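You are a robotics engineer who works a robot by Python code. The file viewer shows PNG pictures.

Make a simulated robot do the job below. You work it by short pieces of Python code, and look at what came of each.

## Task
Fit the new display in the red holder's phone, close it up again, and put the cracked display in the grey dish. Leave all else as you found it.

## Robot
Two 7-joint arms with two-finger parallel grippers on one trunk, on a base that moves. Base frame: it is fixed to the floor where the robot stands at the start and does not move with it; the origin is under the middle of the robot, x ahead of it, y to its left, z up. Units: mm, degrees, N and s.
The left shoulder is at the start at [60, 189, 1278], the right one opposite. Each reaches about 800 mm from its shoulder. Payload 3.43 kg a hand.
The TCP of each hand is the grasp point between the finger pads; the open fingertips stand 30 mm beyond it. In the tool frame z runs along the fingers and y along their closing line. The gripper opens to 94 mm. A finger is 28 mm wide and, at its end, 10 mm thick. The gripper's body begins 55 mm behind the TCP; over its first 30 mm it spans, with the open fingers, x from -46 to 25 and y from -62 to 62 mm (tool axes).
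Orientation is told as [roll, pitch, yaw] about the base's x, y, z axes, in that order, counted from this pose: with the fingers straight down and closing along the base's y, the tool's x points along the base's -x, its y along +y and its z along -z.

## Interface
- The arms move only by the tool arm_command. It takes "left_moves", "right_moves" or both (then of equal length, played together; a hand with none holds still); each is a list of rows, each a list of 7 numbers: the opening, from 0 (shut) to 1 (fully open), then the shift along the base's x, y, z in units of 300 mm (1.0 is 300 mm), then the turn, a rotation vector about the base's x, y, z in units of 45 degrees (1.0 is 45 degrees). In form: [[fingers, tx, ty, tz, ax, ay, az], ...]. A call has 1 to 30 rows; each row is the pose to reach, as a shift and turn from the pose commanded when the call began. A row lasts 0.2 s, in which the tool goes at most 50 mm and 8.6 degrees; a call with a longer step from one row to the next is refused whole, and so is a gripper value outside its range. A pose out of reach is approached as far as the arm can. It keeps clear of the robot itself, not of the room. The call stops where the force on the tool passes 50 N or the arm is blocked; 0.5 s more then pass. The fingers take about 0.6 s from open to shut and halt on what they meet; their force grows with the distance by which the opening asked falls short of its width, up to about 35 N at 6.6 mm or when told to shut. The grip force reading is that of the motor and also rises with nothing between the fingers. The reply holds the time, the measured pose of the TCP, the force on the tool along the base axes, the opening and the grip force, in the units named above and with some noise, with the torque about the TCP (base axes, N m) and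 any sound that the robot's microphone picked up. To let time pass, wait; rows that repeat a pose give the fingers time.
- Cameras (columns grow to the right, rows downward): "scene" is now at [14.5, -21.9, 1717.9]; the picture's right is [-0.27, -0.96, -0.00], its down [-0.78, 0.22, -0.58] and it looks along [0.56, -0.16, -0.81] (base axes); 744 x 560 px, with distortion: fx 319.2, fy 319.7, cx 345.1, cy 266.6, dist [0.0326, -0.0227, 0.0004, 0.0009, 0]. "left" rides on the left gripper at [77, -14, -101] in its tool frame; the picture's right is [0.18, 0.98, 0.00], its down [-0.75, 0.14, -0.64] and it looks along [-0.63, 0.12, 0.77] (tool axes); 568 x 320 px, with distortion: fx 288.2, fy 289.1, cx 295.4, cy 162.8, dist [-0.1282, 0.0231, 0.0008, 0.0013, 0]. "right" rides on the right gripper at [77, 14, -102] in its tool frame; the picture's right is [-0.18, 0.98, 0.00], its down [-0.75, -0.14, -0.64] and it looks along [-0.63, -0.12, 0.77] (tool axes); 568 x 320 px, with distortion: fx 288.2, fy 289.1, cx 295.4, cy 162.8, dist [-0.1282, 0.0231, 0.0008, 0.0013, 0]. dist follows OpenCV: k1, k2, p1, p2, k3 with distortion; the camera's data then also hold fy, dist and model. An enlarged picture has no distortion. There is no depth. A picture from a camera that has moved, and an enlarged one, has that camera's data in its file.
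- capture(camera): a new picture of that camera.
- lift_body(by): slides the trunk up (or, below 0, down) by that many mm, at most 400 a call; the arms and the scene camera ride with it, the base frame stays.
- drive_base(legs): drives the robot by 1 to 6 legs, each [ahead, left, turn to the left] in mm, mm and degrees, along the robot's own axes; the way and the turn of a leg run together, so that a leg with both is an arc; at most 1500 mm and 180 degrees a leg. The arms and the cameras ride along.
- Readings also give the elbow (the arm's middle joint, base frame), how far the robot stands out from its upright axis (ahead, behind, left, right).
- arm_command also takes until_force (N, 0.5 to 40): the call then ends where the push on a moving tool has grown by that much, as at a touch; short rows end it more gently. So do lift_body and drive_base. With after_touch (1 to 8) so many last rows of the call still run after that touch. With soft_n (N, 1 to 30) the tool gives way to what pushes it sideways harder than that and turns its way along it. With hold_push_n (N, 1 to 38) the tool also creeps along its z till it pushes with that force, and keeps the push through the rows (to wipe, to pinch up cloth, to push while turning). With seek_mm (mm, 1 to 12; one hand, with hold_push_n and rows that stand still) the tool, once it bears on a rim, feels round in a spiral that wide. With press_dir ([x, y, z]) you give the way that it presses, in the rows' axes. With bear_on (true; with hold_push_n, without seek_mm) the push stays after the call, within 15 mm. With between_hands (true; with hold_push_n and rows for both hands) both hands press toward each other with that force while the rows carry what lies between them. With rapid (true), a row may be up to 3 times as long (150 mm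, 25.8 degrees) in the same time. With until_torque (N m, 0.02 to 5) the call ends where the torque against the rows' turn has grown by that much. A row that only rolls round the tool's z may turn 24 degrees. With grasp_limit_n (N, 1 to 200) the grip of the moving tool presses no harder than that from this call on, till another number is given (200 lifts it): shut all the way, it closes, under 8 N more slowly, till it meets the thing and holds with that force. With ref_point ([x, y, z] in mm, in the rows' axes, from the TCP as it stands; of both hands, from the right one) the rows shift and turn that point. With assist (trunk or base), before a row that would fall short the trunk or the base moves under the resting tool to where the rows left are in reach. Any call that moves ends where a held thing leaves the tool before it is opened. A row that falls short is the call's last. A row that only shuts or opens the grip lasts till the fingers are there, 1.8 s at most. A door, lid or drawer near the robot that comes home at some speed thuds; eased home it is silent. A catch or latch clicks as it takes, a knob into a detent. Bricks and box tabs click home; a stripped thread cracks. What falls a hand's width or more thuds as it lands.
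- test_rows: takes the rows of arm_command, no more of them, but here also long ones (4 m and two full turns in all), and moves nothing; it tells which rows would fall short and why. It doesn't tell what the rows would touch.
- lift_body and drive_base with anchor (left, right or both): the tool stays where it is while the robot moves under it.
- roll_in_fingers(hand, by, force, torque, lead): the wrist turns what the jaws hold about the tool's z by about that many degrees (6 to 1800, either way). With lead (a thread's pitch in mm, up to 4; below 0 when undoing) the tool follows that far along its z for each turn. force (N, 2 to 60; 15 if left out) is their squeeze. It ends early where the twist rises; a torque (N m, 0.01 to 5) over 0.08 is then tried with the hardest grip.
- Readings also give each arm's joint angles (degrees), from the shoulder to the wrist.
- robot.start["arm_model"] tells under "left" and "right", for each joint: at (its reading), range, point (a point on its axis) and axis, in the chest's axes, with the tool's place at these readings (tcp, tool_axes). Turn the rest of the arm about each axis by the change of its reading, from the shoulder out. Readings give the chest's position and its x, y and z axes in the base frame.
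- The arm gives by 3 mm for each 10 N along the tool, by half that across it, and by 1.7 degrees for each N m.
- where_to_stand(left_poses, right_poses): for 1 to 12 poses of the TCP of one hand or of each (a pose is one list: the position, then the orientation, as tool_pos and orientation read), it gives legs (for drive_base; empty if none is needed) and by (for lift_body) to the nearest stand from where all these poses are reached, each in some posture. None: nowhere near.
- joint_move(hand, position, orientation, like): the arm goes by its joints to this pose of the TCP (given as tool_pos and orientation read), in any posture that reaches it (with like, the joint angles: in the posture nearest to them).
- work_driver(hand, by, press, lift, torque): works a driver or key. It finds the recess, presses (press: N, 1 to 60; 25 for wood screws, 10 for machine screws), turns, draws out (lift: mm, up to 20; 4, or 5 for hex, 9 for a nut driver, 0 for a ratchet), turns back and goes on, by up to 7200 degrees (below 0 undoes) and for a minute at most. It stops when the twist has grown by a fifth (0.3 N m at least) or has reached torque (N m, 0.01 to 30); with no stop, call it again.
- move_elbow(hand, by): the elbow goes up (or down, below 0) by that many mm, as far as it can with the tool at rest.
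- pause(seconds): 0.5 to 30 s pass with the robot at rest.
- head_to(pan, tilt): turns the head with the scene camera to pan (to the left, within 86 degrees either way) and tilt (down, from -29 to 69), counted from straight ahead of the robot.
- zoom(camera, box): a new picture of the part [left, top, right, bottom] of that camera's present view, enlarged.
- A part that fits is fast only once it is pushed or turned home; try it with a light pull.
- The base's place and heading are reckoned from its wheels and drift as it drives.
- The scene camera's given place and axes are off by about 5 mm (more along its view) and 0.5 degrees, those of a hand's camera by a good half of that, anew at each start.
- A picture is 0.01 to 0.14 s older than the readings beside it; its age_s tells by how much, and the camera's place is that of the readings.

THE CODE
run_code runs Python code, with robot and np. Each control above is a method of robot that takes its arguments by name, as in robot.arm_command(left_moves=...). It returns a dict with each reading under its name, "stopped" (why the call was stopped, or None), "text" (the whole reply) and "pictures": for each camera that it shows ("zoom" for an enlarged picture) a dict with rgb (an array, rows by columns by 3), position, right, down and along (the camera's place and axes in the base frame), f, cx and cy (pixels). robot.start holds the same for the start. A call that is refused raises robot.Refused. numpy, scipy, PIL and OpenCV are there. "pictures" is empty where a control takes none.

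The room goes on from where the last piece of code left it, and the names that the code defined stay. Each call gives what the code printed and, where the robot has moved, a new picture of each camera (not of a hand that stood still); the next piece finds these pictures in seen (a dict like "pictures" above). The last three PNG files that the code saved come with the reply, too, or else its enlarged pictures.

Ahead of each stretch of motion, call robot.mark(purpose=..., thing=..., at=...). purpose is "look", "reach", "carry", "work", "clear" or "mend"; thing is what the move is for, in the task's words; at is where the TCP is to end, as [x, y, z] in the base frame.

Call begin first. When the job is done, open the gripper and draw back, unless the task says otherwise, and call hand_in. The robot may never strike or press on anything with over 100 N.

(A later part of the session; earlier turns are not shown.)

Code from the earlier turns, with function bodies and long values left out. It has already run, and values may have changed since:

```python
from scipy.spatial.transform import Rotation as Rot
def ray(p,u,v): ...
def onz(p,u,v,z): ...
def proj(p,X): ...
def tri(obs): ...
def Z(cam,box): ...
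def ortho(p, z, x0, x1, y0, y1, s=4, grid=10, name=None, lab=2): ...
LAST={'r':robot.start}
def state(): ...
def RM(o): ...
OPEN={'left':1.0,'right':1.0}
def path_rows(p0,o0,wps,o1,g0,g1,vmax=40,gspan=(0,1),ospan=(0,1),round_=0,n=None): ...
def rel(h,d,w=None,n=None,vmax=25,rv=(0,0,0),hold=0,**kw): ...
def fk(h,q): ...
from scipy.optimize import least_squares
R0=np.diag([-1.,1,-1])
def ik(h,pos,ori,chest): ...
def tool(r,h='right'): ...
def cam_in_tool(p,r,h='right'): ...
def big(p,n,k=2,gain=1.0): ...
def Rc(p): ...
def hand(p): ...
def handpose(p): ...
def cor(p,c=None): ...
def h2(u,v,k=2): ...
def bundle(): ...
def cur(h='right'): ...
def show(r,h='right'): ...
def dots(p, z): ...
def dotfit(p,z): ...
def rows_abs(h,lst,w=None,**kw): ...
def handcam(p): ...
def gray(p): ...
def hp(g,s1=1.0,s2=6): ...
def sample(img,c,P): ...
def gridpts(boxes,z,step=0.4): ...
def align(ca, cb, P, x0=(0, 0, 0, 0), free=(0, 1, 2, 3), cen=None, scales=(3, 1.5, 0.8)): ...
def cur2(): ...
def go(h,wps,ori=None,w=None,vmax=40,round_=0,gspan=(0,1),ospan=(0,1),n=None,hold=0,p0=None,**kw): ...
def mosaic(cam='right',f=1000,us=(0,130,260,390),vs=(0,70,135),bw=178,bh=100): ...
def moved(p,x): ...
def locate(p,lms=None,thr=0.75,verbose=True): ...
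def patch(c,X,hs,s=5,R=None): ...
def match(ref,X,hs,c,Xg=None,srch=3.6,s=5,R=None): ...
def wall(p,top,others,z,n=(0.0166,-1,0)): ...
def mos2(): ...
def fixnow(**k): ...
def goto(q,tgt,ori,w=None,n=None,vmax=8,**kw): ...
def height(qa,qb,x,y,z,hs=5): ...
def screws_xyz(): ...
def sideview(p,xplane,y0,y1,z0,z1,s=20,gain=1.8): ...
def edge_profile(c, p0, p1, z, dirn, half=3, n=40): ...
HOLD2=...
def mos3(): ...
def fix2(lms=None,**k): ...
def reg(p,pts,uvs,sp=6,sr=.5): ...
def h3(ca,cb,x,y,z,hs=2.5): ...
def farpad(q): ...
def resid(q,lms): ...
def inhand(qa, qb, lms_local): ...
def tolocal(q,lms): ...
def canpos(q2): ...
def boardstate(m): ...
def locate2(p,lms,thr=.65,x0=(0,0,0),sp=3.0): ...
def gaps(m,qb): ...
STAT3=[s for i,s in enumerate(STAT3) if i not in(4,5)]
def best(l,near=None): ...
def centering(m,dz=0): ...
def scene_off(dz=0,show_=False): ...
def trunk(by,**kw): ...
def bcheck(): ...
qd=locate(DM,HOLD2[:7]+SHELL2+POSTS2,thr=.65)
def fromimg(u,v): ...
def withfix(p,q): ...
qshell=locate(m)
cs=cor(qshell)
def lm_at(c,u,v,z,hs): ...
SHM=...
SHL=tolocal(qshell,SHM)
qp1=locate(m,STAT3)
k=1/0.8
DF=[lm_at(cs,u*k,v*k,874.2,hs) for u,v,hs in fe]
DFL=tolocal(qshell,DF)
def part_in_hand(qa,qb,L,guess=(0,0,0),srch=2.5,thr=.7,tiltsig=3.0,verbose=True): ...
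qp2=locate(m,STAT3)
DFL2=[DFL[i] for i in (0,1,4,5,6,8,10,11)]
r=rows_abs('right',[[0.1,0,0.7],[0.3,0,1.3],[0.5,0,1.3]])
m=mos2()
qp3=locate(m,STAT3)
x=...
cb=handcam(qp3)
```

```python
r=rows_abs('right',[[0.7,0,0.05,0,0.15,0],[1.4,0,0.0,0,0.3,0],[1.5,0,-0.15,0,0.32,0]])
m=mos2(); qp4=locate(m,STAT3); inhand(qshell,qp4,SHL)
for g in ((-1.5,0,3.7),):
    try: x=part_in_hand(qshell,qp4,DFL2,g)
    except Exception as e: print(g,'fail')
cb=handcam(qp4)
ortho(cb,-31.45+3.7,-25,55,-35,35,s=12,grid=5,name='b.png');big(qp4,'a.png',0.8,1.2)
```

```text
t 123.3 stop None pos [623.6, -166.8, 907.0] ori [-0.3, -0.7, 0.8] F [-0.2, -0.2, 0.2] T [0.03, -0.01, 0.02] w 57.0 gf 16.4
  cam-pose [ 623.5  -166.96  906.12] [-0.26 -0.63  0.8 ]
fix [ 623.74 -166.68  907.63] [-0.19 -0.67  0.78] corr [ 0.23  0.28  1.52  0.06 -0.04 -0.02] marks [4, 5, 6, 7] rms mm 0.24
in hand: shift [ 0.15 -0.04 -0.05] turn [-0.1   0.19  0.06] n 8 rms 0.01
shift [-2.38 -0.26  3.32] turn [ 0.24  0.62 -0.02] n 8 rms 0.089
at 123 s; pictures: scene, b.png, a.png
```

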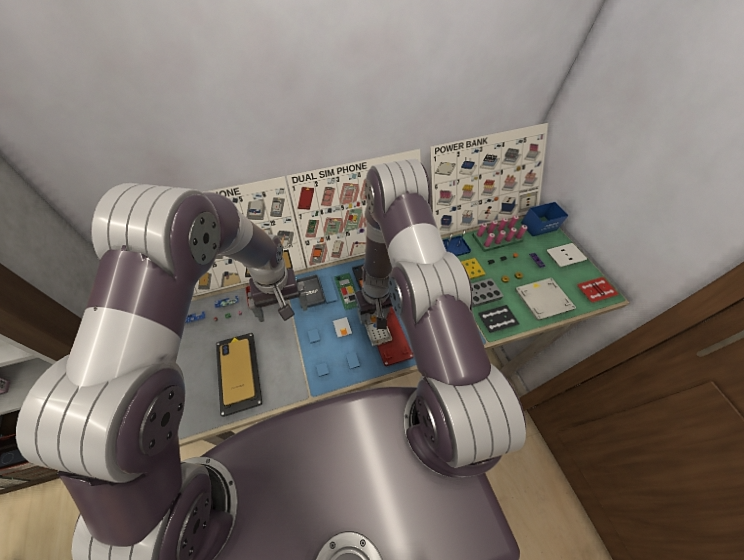

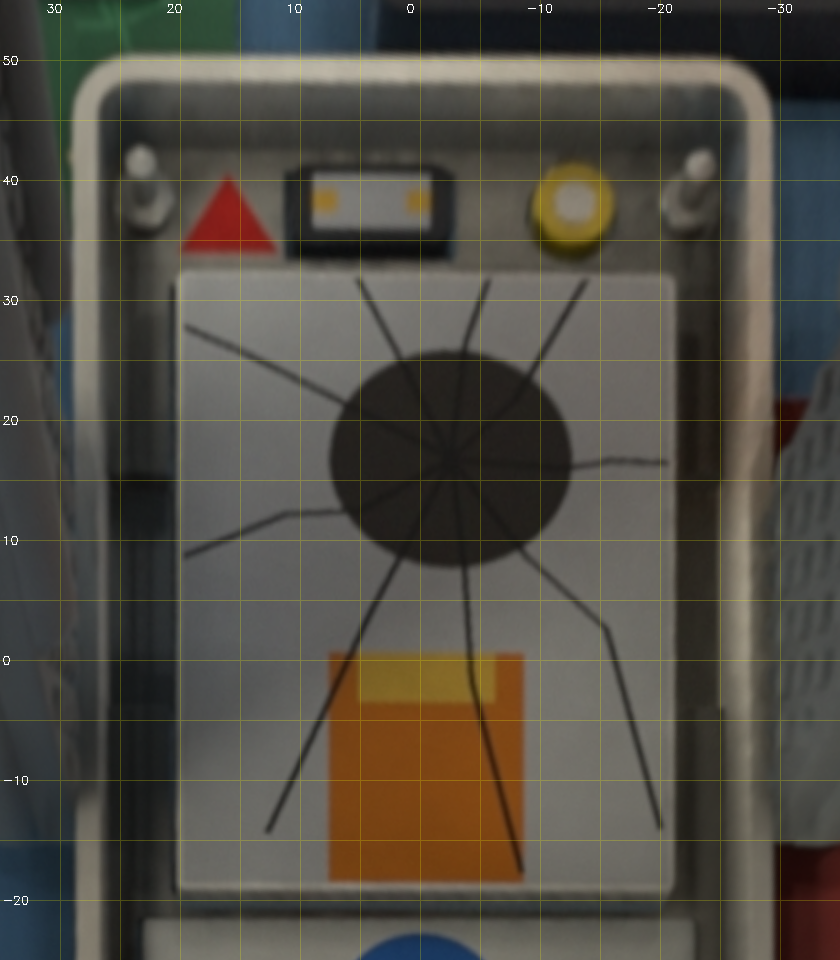

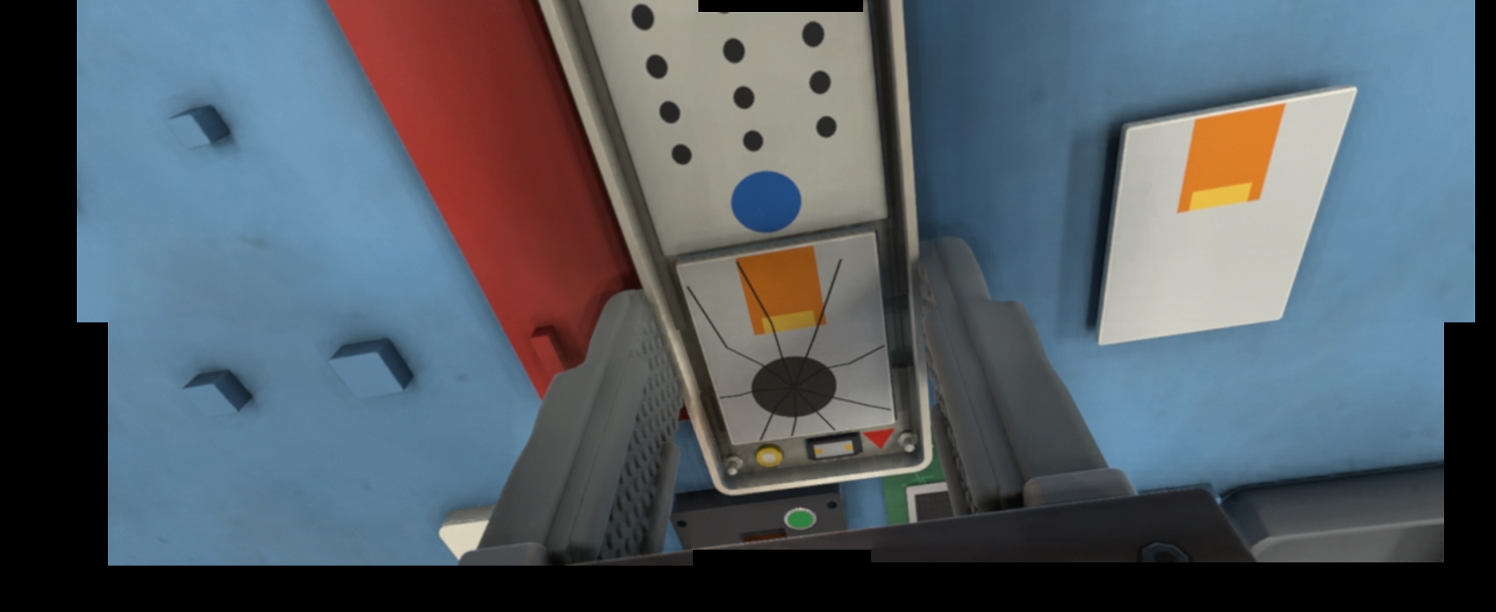

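```python
robot.mark(purpose='clear',thing="phone's front shell",at=[623.6,-166.8,917])
rows=[[w/94,0,0,z/300,0,0,0] for w,z in ((58,0),(61.5,0),(63,0),(63,1.5),(63,5),(63,9))]
r=robot.arm_command(right_moves=rows);OPEN['right']=63/94;show(r)
qrel=locate(mos2(),STAT3)
robot.mark(purpose='reach',thing='cracked display',at=[629.5,-167,908])
r=go('right',[[629.3,-167.0,916.5]],ori=[0,0,90.9],w=57,n=20,gspan=(0.3,0.9))
print([ (i,np.round(X,1).tolist(),hs) for i,(ref,X,hs) in enumerate(HOLD2)])
m=mos3();qq=locate(m,HOLD2)
big(qq,'a.png',0.8,1.2);big(qrel,'b.png',0.8,1.2)
```

```text
t 124.9 stop None pos [622.1, -166.5, 905.5] ori [-0.2, -0.4, 0.9] F [-0.7, -0.7, -0.5] T [-0.02, 0.0, 0.01] w 62.7 gf 0.0
   > right hand out of reach, approached as far as the arm can: row 4 (row 4: the arm can't take that pose from this posture; short by 3.0 mm and 0.0 degrees)
fix [ 622.03 -166.59  907.35] [-0.19 -0.49  0.88] corr [ 0.31  0.46  1.67  0.08 -0.04 -0.03] marks [4, 5, 6, 7] rms mm 0.23
t 129.0 stop None pos [625.6, -166.7, 915.0] ori [0.1, 0.3, 90.8] F [-0.2, 0.0, -0.5] T [0.0, 0.01, 0.02] w 57.9 gf 0.1
  cam-pose [ 626.46 -165.49  916.09] [ 0.09  0.21 90.81]
[(0, [646.7, -229.5, 869.5], 5), (1, [488.9, -231.7, 869.5], 5), (2, [649.9, -193.4, 868.7], 4), (3, [500.2, -227.3, 872.7], 5), (4, [635.9, -226.3, 872.7], 4), (5, [619.1, -226.2, 872.7], 4), (6, [517.0, -228.7, 872.7], 4), (7, [698.1, -176.5, 867.0], 7), (8, [693.5, -213.1, 867.0], 4), (9, [686.6, -234.6, 864.5], 6), (10, [745.4, -193.9, 867.0], 8)]
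fix [ 627.13 -167.43  915.12] [ 0.1   0.22 90.79] corr [ 0.66 -1.94 -0.97 -0.01  0.01 -0.02] marks [7, 8, 10] rms mm 0.03
at 129 s; pictures: scene, right, a.png, b.png
```

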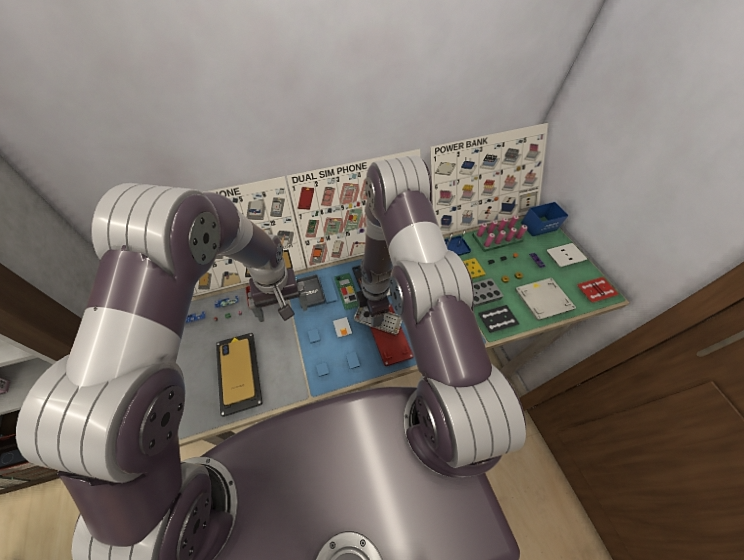

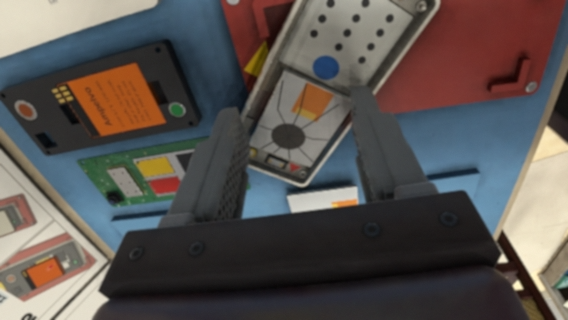

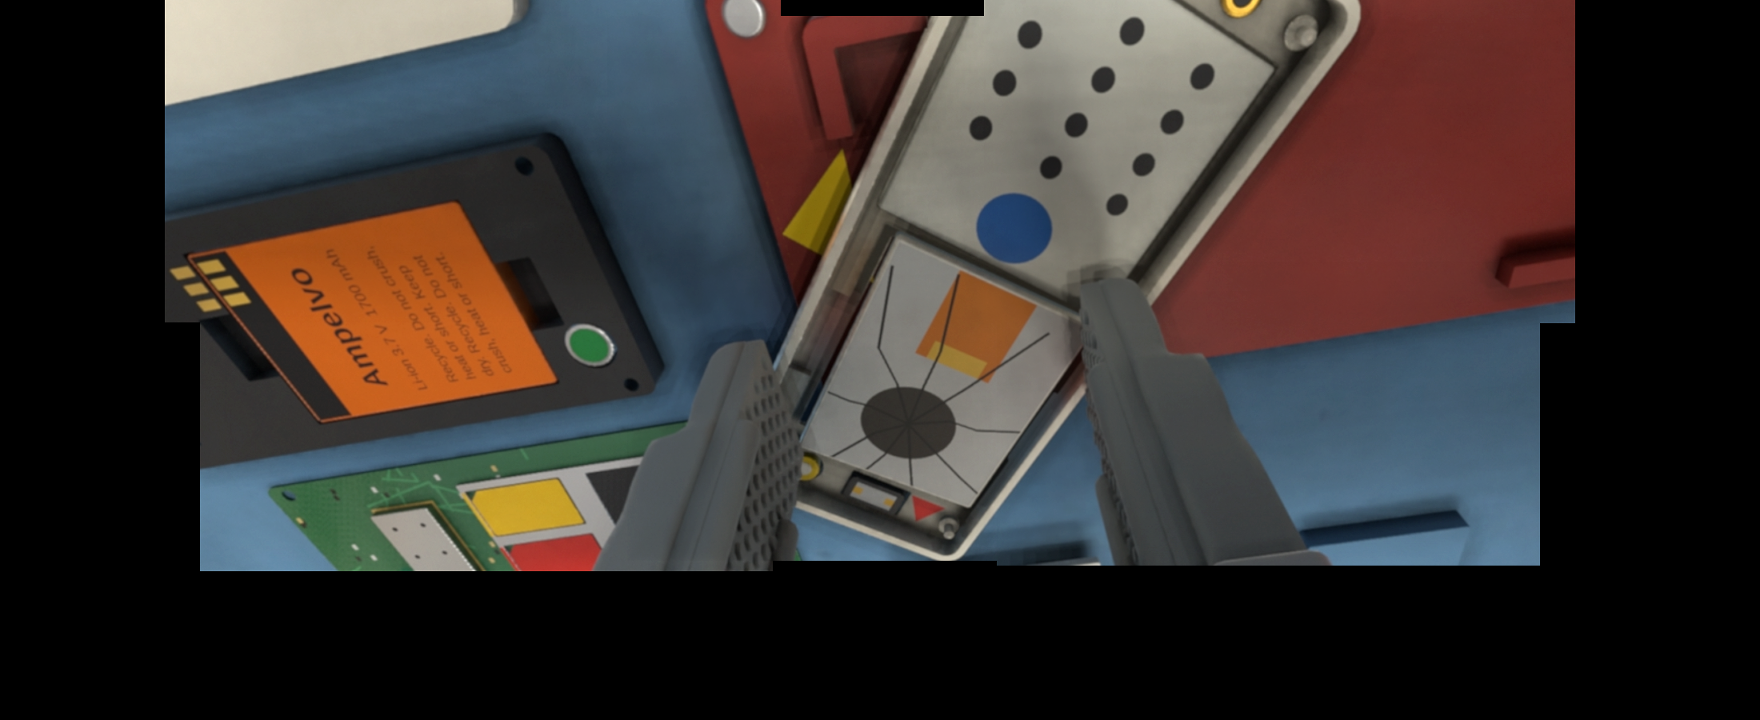

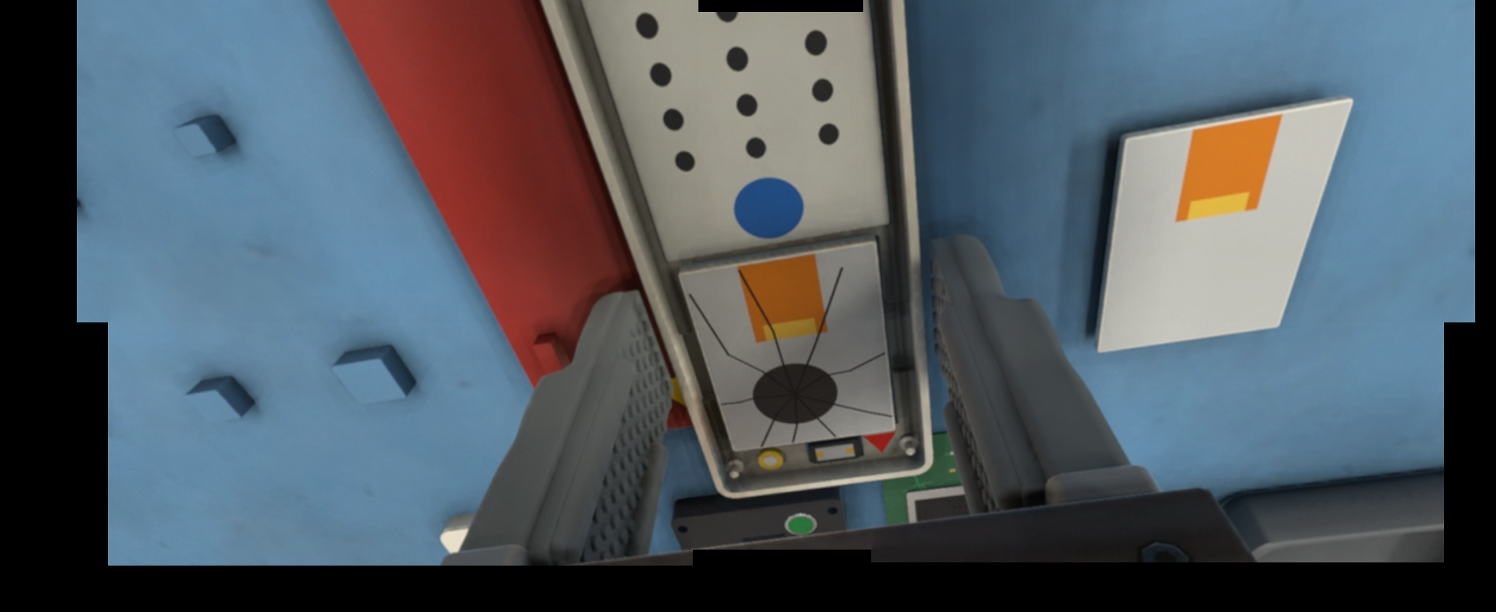

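```python
am=robot.start['arm_model']['right']
print(am if not isinstance(am,dict) else {k:(v if k!='joints' else None) for k,v in am.items()})
try:
    for j in am['joints']: print(j)
except Exception as e: print(e)
print(state()['right_joint angles'],state()['right_elbow'],state()['chest position'])
c=cor(qq)
ortho(c,877.5,560,690,-250,-110,s=8,grid=10,name='a.png')
p=Z('right',[225,55,375,195]); big(p,'b.png',2.5,1.3)
p2=Z('scene',[345,295,415,365]); big(p2,'c.png',1.5,1.2)
```

```text
{'at': [27.34, 19.31, 23.42, 117.54, 0.03, 19.7, -27.36], 'range': [[-129.0, 129.0], [-18.0, 155.0], [-26.0, 95.0], [2.0, 147.0], [-164.0, 164.0], [-115.0, 55.0], [-172.0, 172.0]], 'point': [[58.2, -187.7, -99.3], [58.1, -187.6, 0.7], [104.5, -211.6, 150.6], [222.7, -272.7, 243.9], [277.8, -301.2, 174.3], [333.2, -329.8, 1.2], [333.3, -329.9, -68.8]], 'axis': [[0.0015, -0.0009, -1.0], [0.4592, 0.8883, -0.0002], [0.4592, 0.8883, -0.0002], [0.4592, 0.8883, -0.0002], [0.3013, -0.1559, -0.9407], [0.4596, 0.8881, 0.0], [0.002, -0.0011, -1.0]], 'slides': [False, False, False, False, False, False, False], 'tcp': [333.6, -330.1, -203.8], 'tool_axes': [[-1.0, 0.0, -0.002], [0.0, 1.0, -0.0011], [0.002, -0.0011, -1.0]]}
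'joints'
[2.9, 70.3, -9.4, 117.1, -10.0, 2.0, -83.6] [579.2, -163.4, 1390.2] [217.9, 39.2, 1290.3]
at 129 s; pictures: a.png, b.png, c.png
```

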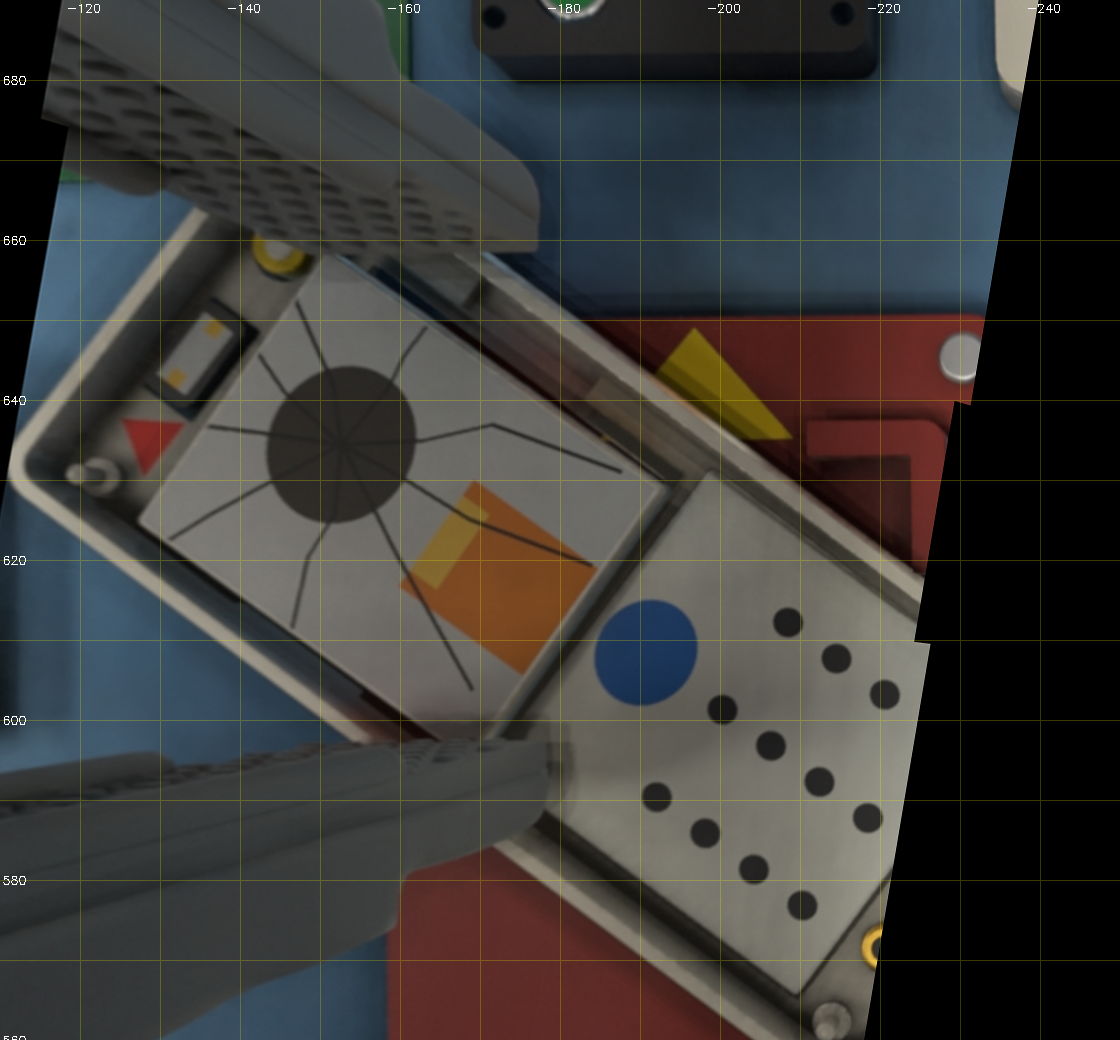

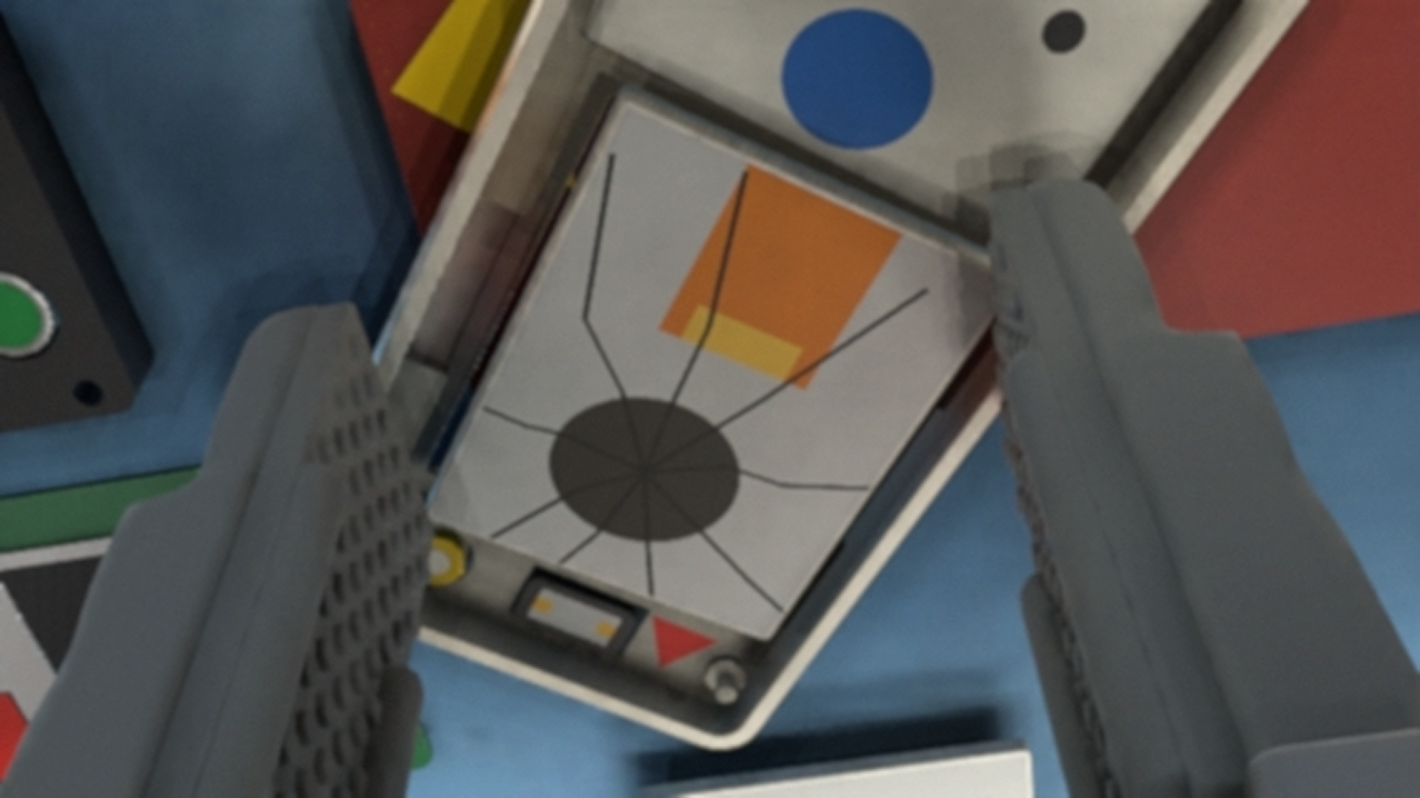

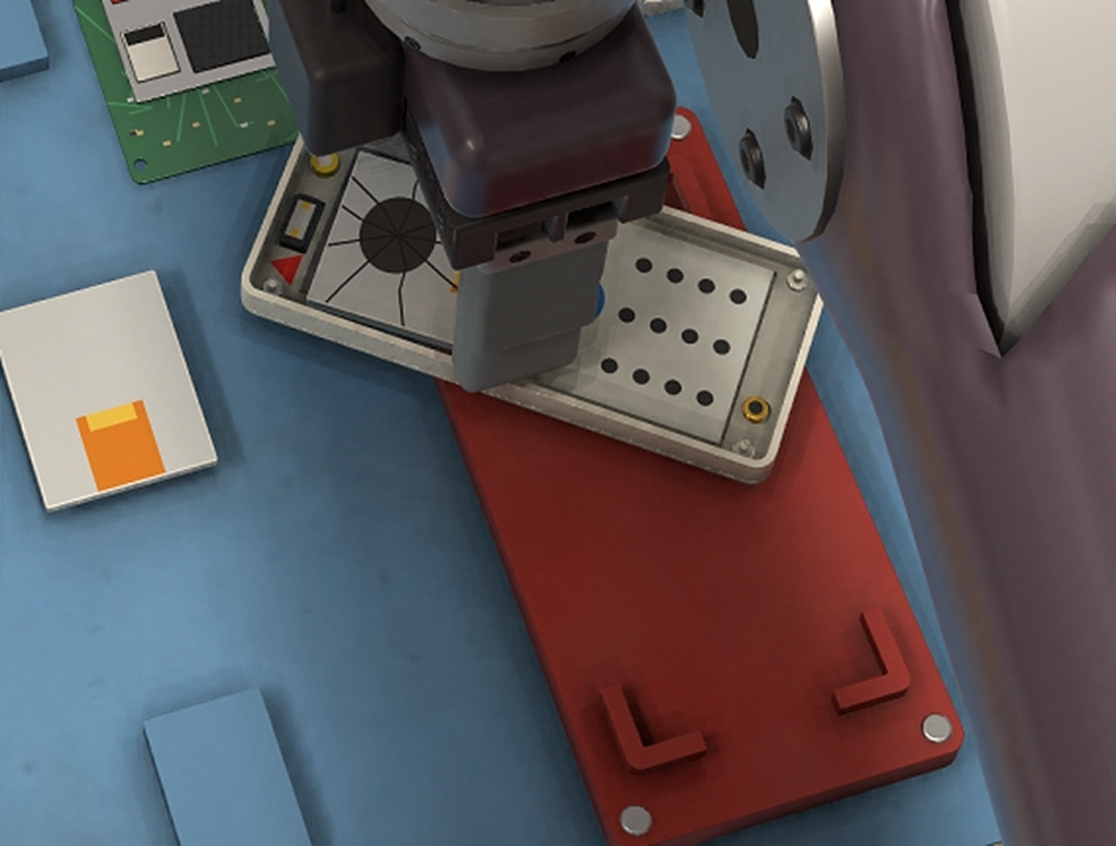

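```python
def part_pose(lms,c,x0,cen=None,srch=3,thr=.7,tiltsig=3.0,zsig=None,verbose=True,name=''):
    # rigid motion (shift, rotvec) about cen that takes the marks from their reference place to where camera c sees them
    cen=np.mean([X for _,X,_ in lms],0) if cen is None else np.array(cen,float);x=np.array(x0,float);xi=x.copy()
    Rr=lambda x:Rot.from_euler('xyz',x[3:],degrees=True)
    T=lambda x,XX:Rr(x).apply(XX-cen)+cen+x[:3]
    for it in range(3):
        ob=[]
        for i,(ref,X,hs) in enumerate(lms):
            uv,s=match(ref,X,hs,c,Xg=T(x,X),srch=srch if it==0 else 1.4,R=Rr(x))
            if s>thr: ob.append((X,uv,i))
        if len(ob)<2: print(name,'too few',len(ob));return None
        XX=np.array([o[0] for o in ob]);UV=np.array([o[1] for o in ob])
        f=lambda x:np.r_[((proj(c,T(x,XX))-UV)/c['f']*160/.05).ravel(),(x[3:5]-xi[3:5])/tiltsig,(x[2]-xi[2])/(zsig or 100)]
        s=least_squares(f,x+1e-3,loss='soft_l1');x=s.x
    if verbose: print(name,'centre',np.round(cen+x[:3],2),'rpy',x[3:],'marks',[o[2] for o in ob],'rms %.3f'%(0.05*np.sqrt(np.mean(s.fun[:-3]**2))))
    return x
# display centre in the seat view (top face)
t,Rh=hand(qshell)
DC=t+Rh@R0.T@np.array([9.2,-0.35,-31.45]); print(DC)
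SHM2=SHM+[lm_at(cs,753*k,140*k,874.2,3.5),lm_at(cs,744*k,96*k,874.2,3.5),lm_at(cs,670*k,111*k,874.2,3.5),lm_at(cs,734*k,49*k,874.2,3.5)]
c=cor(qq)
xs=part_pose(SHM2,c,[628-DC[0],-161.5-DC[1],0,0,0,54],cen=DC,name='shell')
DF2=[DF[i] for i in (0,1,4,5,6,7,8,9,10,11,12)]
xd=part_pose(DF2,c,[627.2-DC[0],-160-DC[1],3,0,0,54],cen=DC,name='display',tiltsig=10)
```

```text
[ 594.51 -194.48  874.26]
shell centre [ 630.29 -159.72  873.64] rpy [ 1.24  0.34 52.57] marks [0, 1, 3, 4, 6, 7, 8, 9, 10, 11] rms 0.053
display centre [ 627.01 -159.22  876.76] rpy [-0.12  1.52 54.03] marks [0, 1, 2, 3, 4, 5, 6, 7, 8, 9, 10] rms 0.209
at 129 s; pictures: none, as the robot has not moved
```

```python
_show=show
class Short(Exception): pass
def show(r,h='right'):
    _show(r,h); LAST['r']=r
    print('   j',r[h+'_joint angles'])
    if 'out of reach' in r['text']: raise Short(r['text'][-300:])
robot.mark(purpose='mend',thing='cracked display',at=[626.5,-158,925])
p0,o0=cur2()
rows=path_rows(p0,o0,[[626.3,-158.5,926]],[0,0,145.0],OPEN['right'],OPEN['right'],40,(0,1),(0.15,1),0,14)
print(robot.test_rows(right_moves=rows)['text'])
print(np.round(np.array(rows)[:,1:4]*300,1).tolist(),np.round(np.array(rows)[:,6]*45,1))
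```

```text
every row is in reach
[[0.0, 0.1, 0.1], [0.0, 0.4, 0.5], [0.0, 0.8, 1.1], [0.1, 1.4, 2.0], [0.1, 2.1, 3.0], [0.1, 3.0, 4.1], [0.1, 3.8, 5.2], [0.2, 4.6, 6.4], [0.2, 5.4, 7.5], [0.2, 6.2, 8.5], [0.2, 6.8, 9.3], [0.3, 7.2, 9.9], [0.3, 7.5, 10.3], [0.3, 7.6, 10.5]] [ 0.   0.   0.   2.4  8.5 15.2 22.3 29.4 36.1 42.2 47.2 51.  53.4 54.2]
at 129 s; pictures: scene
```

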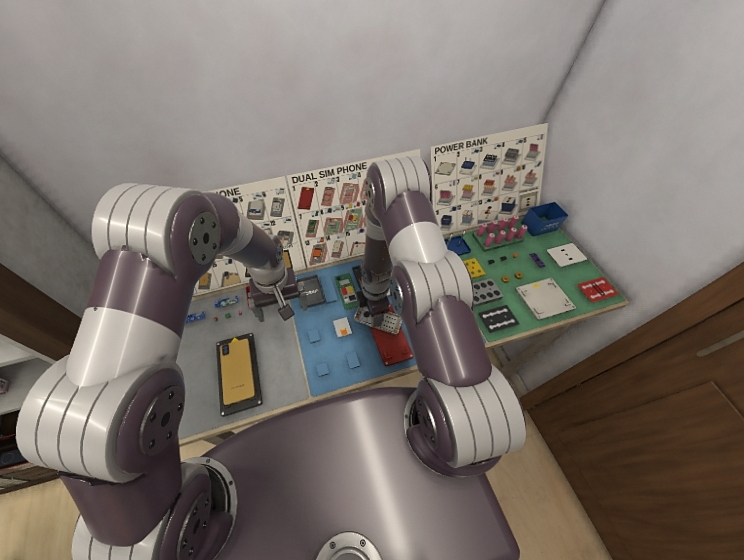

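```python
r=robot.arm_command(right_moves=rows);show(r)
r=robot.move_elbow(hand='right',by=-25);show(r);print(r['right_elbow'],r['chest position'])
m=mos3();q145=m;c=cor(m)
print(handpose(m))
big(m,'a.png',0.8,1.2)
xs=part_pose(SHM2,c,xs,cen=DC,name='shell')
xd=part_pose(DF2,c,xd,cen=DC,name='display',tiltsig=10)
```

```text
t 132.1 stop None pos [628.3, -160.2, 925.0] ori [-0.2, -0.2, 145.1] F [-0.5, -0.1, 0.2] T [0.01, 0.01, -0.02] w 57.9 gf 0.1
   j [2.0, 68.4, -9.2, 117.9, 2.3, 2.9, -149.3]
t 133.7 stop None pos [628.3, -160.2, 925.0] ori [-0.1, -0.2, 145.1] F [-0.1, -0.6, -0.7] T [0.01, 0.0, -0.01] w 57.9 gf 0.0
   j [2.0, 68.4, -9.2, 117.9, 2.3, 2.9, -149.2]
[579.0, -158.1, 1401.6] [217.9, 39.2, 1290.3]
(array([ 628.53, -159.17,  926.65]), array([ -0.03,  -0.18, 145.06]))
shell centre [ 629.84 -158.66  874.21] rpy [ 1.66  0.5  52.53] marks [0, 2, 3, 6, 7, 8, 9, 10, 11] rms 0.143
display centre [ 625.77 -157.87  876.12] rpy [ 1.05  2.57 54.23] marks [0, 1, 2, 3, 4, 6, 7, 8, 9, 10] rms 0.210
at 134 s; pictures: scene, right, a.png
```

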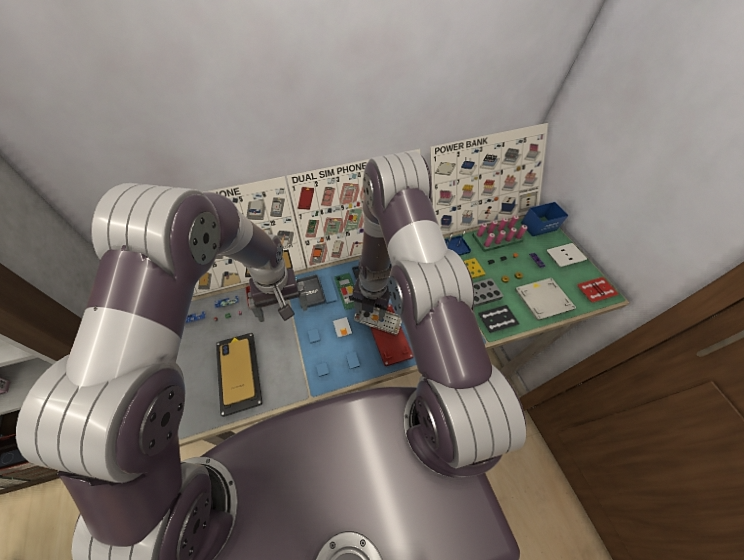

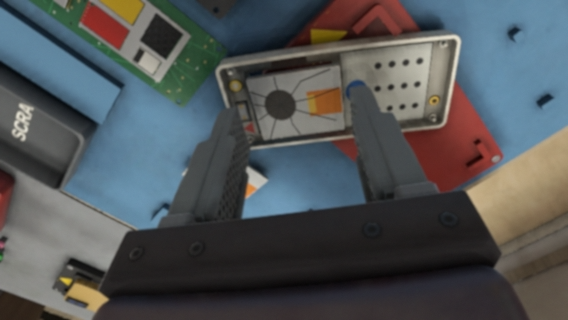

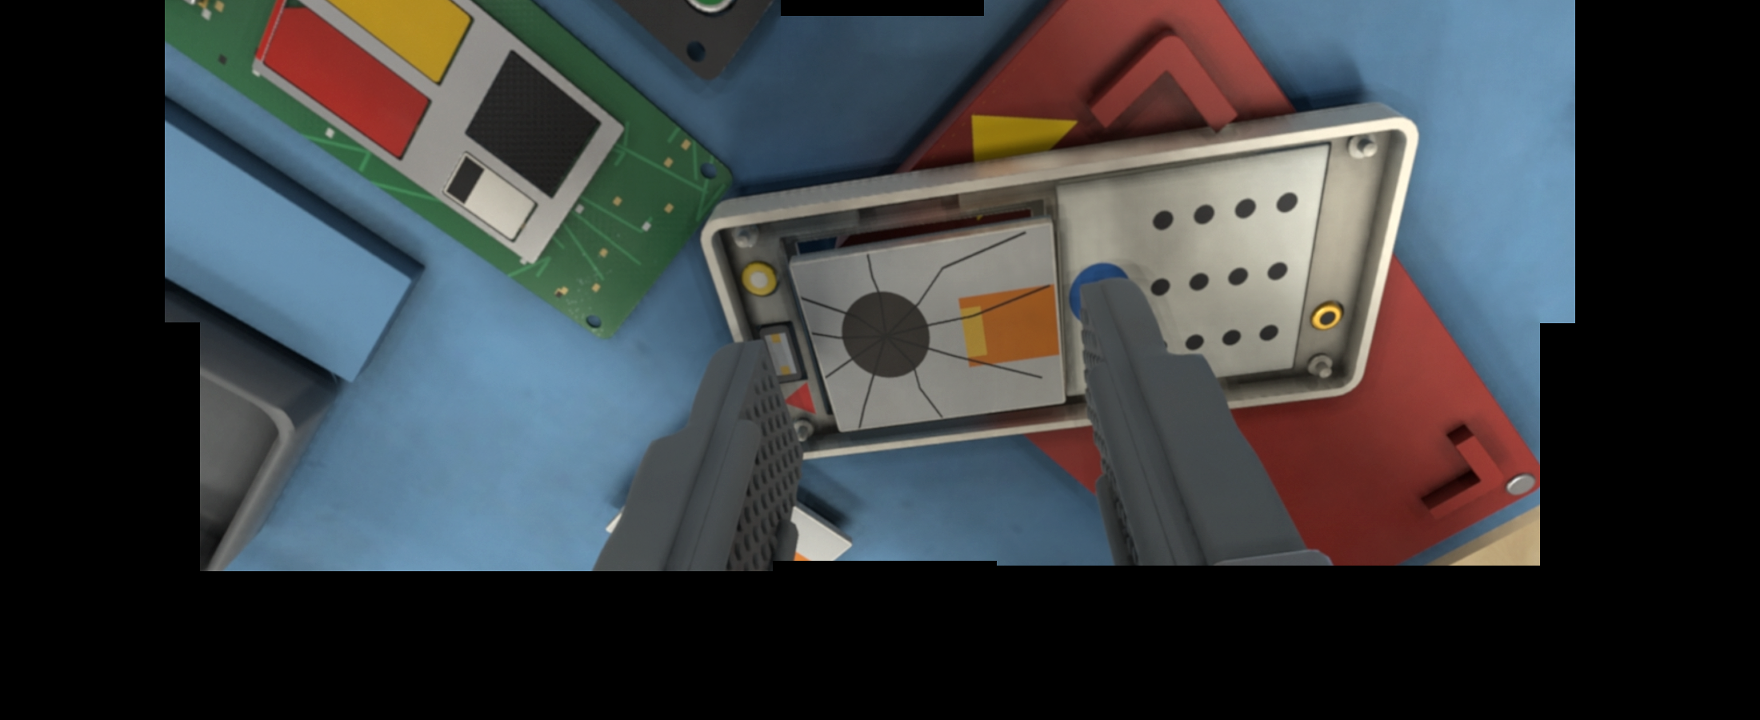

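```python
print([l for l in r['text'].split('\n') if not l.startswith(('left_','right_'))])
print(r['stopped'])
for dz in (0,40,80,120):
    rows=[[0.6,0,0,dz/300*k_/4,0,0,0] for k_ in range(1,5)]
    print(dz,robot.test_rows(right_moves=rows))
ps=robot.capture(camera='scene')['pictures']['scene'];print(ps['position'])
```

```text
['time: 133.7', 'trunk travel left (down, up): [-863.0, 127.0]', 'robot x, y, heading: [215.6, 40.0, 0.3]', 'stands out: [492.0, 257.0, 275.0, 283.0]', 'chest position: [217.9, 39.2, 1290.3]', 'chest axes: [[1.0, 0.0027, -0.002], [-0.0027, 1.0, 0.0006], [0.002, -0.0005, 1.0]]', 'head pan, tilt: [-15.7, 54.4]']
None
0 {'stopped': None, 'text': 'every row is in reach', 'every row is in reach': '', 'pictures': {}}
40 {'stopped': None, 'text': 'every row is in reach', 'every row is in reach': '', 'pictures': {}}
80 {'stopped': None, 'text': 'every row is in reach', 'every row is in reach': '', 'pictures': {}}
120 {'stopped': None, 'text': 'every row is in reach', 'every row is in reach': '', 'pictures': {}}
[ 231.2   19.  1730.9]
at 134 s; pictures: scene
```

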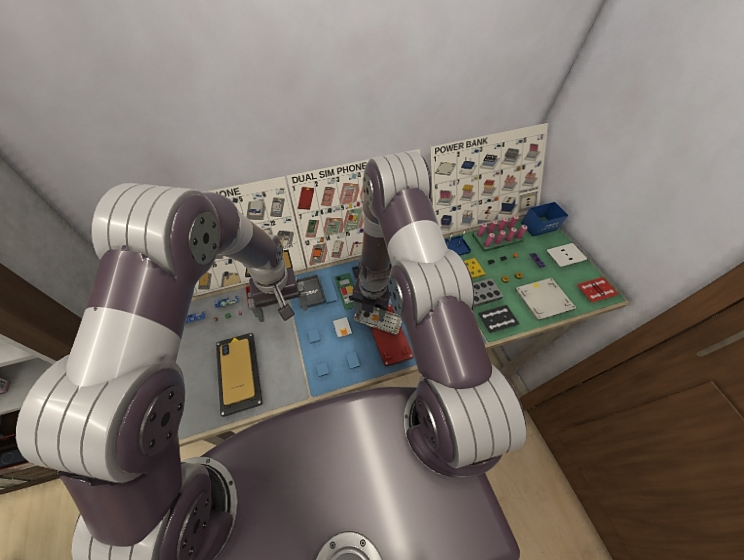

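```python
robot.mark(purpose='mend',thing='cracked display',at=[628,-160,925])
r=robot.lift_body(by=-90,anchor='both',until_force=4);show(r);print(r['right_elbow'],r['chest position'],r['left_tool_pos'],r['left_joint angles'])
m=mos3();q145=m;c=cor(m)
print(handpose(m))
xs=part_pose(SHM2,c,xs,cen=DC,name='shell')
xd=part_pose(DF2,c,xd,cen=DC,name='display',tiltsig=10)
p=Z('right',[225,50,365,150]); big(p,'b.png',2.5,1.3)
```

```text
t 139.8 stop None pos [628.7, -160.6, 926.6] ori [-0.2, -0.2, 145.1] F [-0.7, -0.9, 1.0] T [-0.02, -0.01, 0.02] w 57.9 gf 0.1
   j [2.0, 54.0, -11.7, 125.9, 0.7, 11.8, -147.7]
[534.7, -158.1, 1387.9] [218.3, 38.6, 1203.2] [628.7, 69.0, 1058.4] [-24.5, 19.9, 21.6, 98.4, -0.1, 40.3, 24.6]
(array([ 628.08, -160.45,  927.65]), array([ -0.07,  -0.25, 145.06]))
shell centre [ 629.28 -159.73  874.57] rpy [ 1.78  0.51 52.54] marks [0, 2, 3, 6, 7, 8, 9, 10, 11] rms 0.142
display centre [ 625.32 -159.03  876.74] rpy [ 0.98  2.57 54.22] marks [0, 1, 2, 3, 4, 6, 7, 8, 9, 10] rms 0.213
at 140 s; pictures: scene, b.png
```

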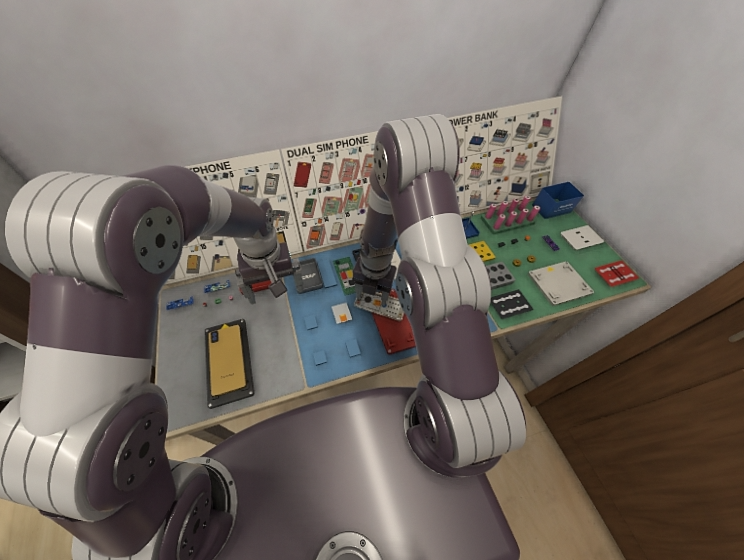

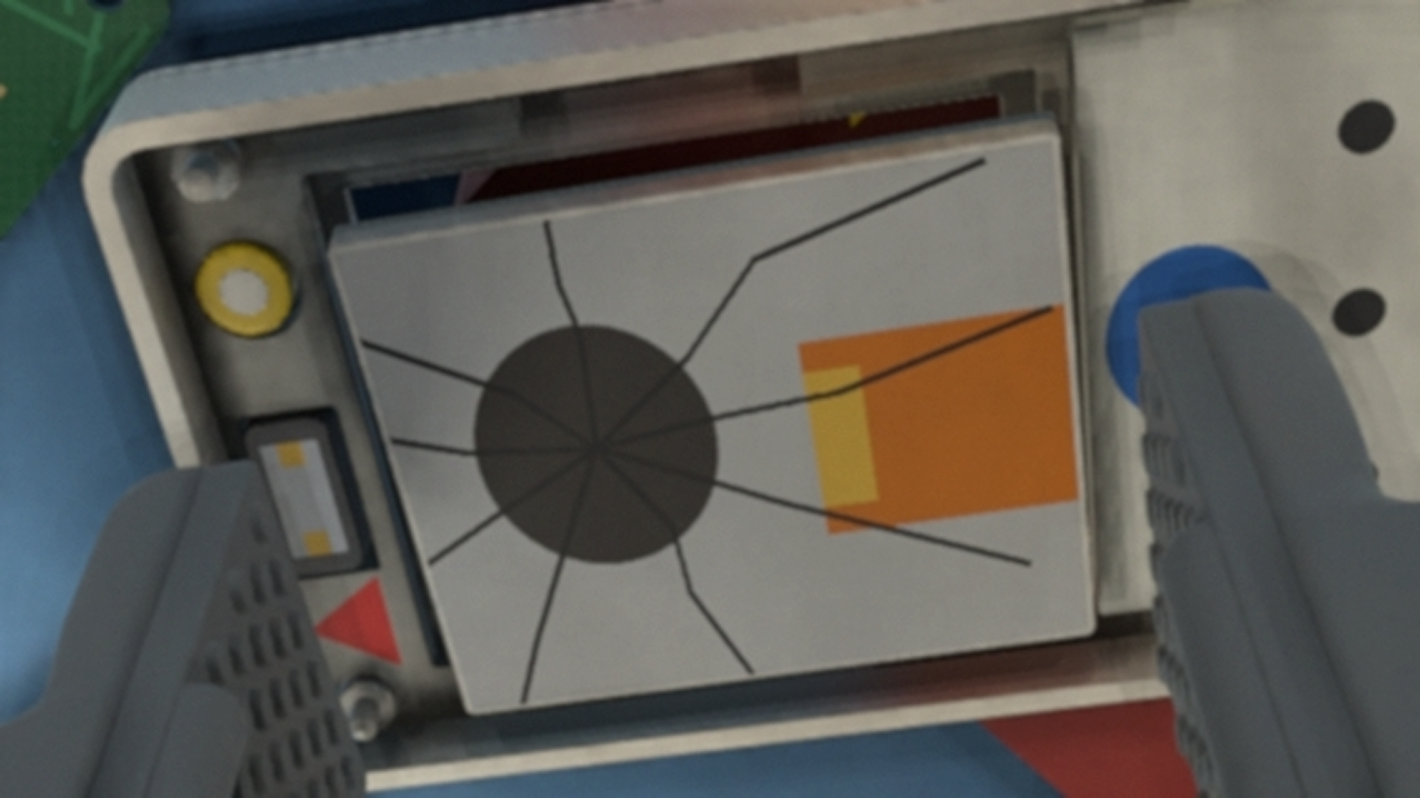

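```python
def obs_marks(lms,c,x,cen,srch=1.6,thr=.75):
    Rr=Rot.from_euler('xyz',x[3:],degrees=True);o={}
    for i,(ref,X,hs) in enumerate(lms):
        uv,s=match(ref,X,hs,c,Xg=Rr.apply(X-cen)+cen+x[:3],srch=srch,R=Rr)
        if s>thr:o[i]=uv
    return o
cd=cor(qd);cq=cor(qq);c145=cor(q145)
xs_d=part_pose(SHM2,cd,[-2,0,0,0,0,0],cen=DC,name='shell in qd')
xd_d=part_pose(DF2,cd,[-2,0,0,0,0,0],cen=DC,name='disp in qd')
xs_q=part_pose(SHM2,cq,[630.3-DC[0],-159.7-DC[1],-0.5,0,0,52.5],cen=DC,name='shell in qq')
xd_q=part_pose(DF2,cq,[627.0-DC[0],-159.2-DC[1],2.5,0,1,54],cen=DC,name='disp in qq')
views=[(cd,xs_d,xd_d,False),(cq,xs_q,xd_q,True),(c145,xs,xd,True)]
OS=[obs_marks(SHM2,c_,a,DC) for c_,a,b,_ in views];OD=[obs_marks(DF2,c_,b,DC) for c_,a,b,_ in views]
PS=np.array([X for _,X,_ in SHM2]);PD=np.array([X for _,X,_ in DF2])
rayS=(PS-cs['position']);rayS/=rayS[:,2:3];rayD=(PD-cs['position']);rayD/=rayD[:,2:3]
TT=lambda x,XX:Rot.from_euler('xyz',x[3:],degrees=True).apply(XX-DC)+DC+x[:3]
nS,nD=len(PS),len(PD)
def unpack(v): return v[:18].reshape(3,6),v[18:24],v[24:24+nS],v[24+nS:24+nS+nD]
def f(v,det=False):
    xv,dd,zs,zd=unpack(v);A=PS+rayS*zs[:,None];B=PD+rayD*zd[:,None];res=[];D=[]
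    for k_,(c_,_,_,mv) in enumerate(views):
        ii=list(OS[k_]);e=(proj(c_,TT(xv[k_],A[ii]))-np.array([OS[k_][i] for i in ii]))/c_['f']*160;res.append(e.ravel()/.04);D.append(('S',k_,ii,np.round(np.linalg.norm(e,axis=1),2)))
        ii=list(OD[k_]);Bk=TT(dd,B[ii]) if mv else B[ii];e=(proj(c_,TT(xv[k_],Bk))-np.array([OD[k_][i] for i in ii]))/c_['f']*160;res.append(e.ravel()/.04);D.append(('D',k_,ii,np.round(np.linalg.norm(e,axis=1),2)))
    if det: return D
    return np.r_[np.concatenate(res),zs/0.7,zd/0.3]
v0=np.r_[xs_d,xs_q,xs,[-1.5,3,3,0,1,1.5],np.zeros(nS+nD)]+1e-3
s=least_squares(f,v0,loss='cauchy');xv,dd,zs,zd=unpack(s.x)
print('views',xv,'\ndisplay in shell',dd,'\nzs',zs,'\nzd',zd)
for d_ in f(s.x,True): print(d_)
```

```text
shell in qd centre [ 593.32 -193.77  872.69] rpy [0.81 0.43 0.49] marks [0, 2, 6, 7, 8, 9, 10, 11] rms 0.091
disp in qd centre [ 593.34 -193.04  871.35] rpy [2.27 0.18 0.17] marks [0, 1, 2, 3, 4, 5, 6, 7, 8, 9, 10] rms 0.246
shell in qq centre [ 630.29 -159.73  873.64] rpy [ 1.25  0.34 52.57] marks [0, 1, 3, 4, 6, 7, 8, 9, 10, 11] rms 0.054
disp in qq centre [ 626.98 -159.35  876.96] rpy [-0.18  1.57 54.02] marks [0, 1, 2, 3, 4, 5, 6, 7, 8, 9, 10] rms 0.205
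views [[-1.22  0.35 -0.97  0.97  0.94  0.11]
 [35.67 34.66 -0.31  0.56  0.42 52.39]
 [34.8  34.65  0.72  0.95  1.28 52.55]] 
display in shell [-1.9   2.64  3.56 -1.24  1.5   1.32] 
zs [-0.7  -0.71 -0.89 -0.87 -0.55  0.    0.16  0.7  -0.73 -0.82 -0.81 -0.93] 
zd [-0.1  -0.02  0.07  0.2   0.25 -0.42 -0.26  0.15  0.37  0.6   0.42]
('S', 0, [0, 2, 6, 7, 9, 10, 11], array([0.01, 0.01, 0.25, 0.06, 0.01, 0.  , 0.01]))
('D', 0, [0, 1, 2, 3, 4, 5, 6, 7, 8, 9, 10], array([0.05, 0.06, 0.01, 0.03, 0.02, 0.51, 0.01, 0.02, 0.02, 0.01, 0.86]))
('S', 1, [0, 1, 3, 4, 6, 7, 8, 9, 10, 11], array([0.01, 0.01, 0.02, 0.06, 0.13, 0.02, 0.  , 0.01, 0.01, 0.02]))
('D', 1, [0, 1, 2, 3, 4, 6, 7, 8, 9, 10], array([0.05, 0.02, 0.03, 0.02, 0.03, 0.02, 0.17, 0.02, 0.05, 0.01]))
('S', 2, [0, 2, 3, 6, 7, 8, 9, 10, 11], array([0.02, 0.01, 0.02, 0.19, 0.02, 0.02, 0.01, 0.02, 0.01]))
('D', 2, [0, 1, 2, 3, 4, 6, 7, 8, 9, 10], array([0.02, 0.03, 0.04, 0.12, 0.02, 0.12, 0.04, 0.01, 0.01, 0.86]))
at 140 s; pictures: none, as the robot has not moved
```

```python
B=PD+rayD*zd[:,None];Bw=TT(xv[2],TT(dd,B));A=PS+rayS*zs[:,None];Aw=TT(xv[2],A)
good=[0,1,2,3,4,6,7,8,9]
def plane(P):
    c0=P.mean(0);n=np.linalg.svd(P-c0)[2][2];n=n*np.sign(n[2]);return c0,n,(P-c0)@n
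c0,nrm,rs=plane(Bw[good]);print(c0,nrm,rs)
print('shell marks',np.round(Aw,2))
print(handpose(q145))
def ortho_pl(c,c0,nrm,yaw,x0,x1,y0,y1,s=12,grid=5,name=None):
    ex=np.array([np.cos(np.radians(yaw)),np.sin(np.radians(yaw)),0]);ex=ex-nrm*(ex@nrm);ex/=np.linalg.norm(ex);ey=np.cross(nrm,ex);M=np.array([ex,ey,nrm])
    c2=dict(c);c2['position']=M@(np.array(c['position'])-c0)
    for k_ in('right','down','along'):c2[k_]=M@np.array(c[k_])
    if name: ortho(c2,0,x0,x1,y0,y1,s=s,grid=grid,name=name)
    return c2,M
c2,M=ortho_pl(c145,c0,nrm,55.0,-35,50,-35,35,name='a.png')
```

```text
[ 628.24 -157.37  878.56] [0.01 0.03 1.  ] [-0.02  0.    0.05  0.03 -0.    0.01 -0.13 -0.05  0.12]
shell marks [[ 611.24 -207.35  875.06]
 [ 588.94 -190.67  875.53]
 [ 602.03 -219.88  875.21]
 [ 584.21 -196.92  875.54]
 [ 607.16 -189.42  875.19]
 [ 658.77 -142.23  874.  ]
 [ 645.02 -131.89  874.45]
 [ 635.19 -124.61  874.  ]
 [ 600.16 -198.98  875.27]
 [ 595.42 -205.28  875.35]
 [ 606.68 -213.58  875.12]
 [ 590.8  -211.54  875.42]]
(array([ 628.08, -160.45,  927.65]), array([ -0.07,  -0.25, 145.06]))
at 140 s; pictures: a.png
```

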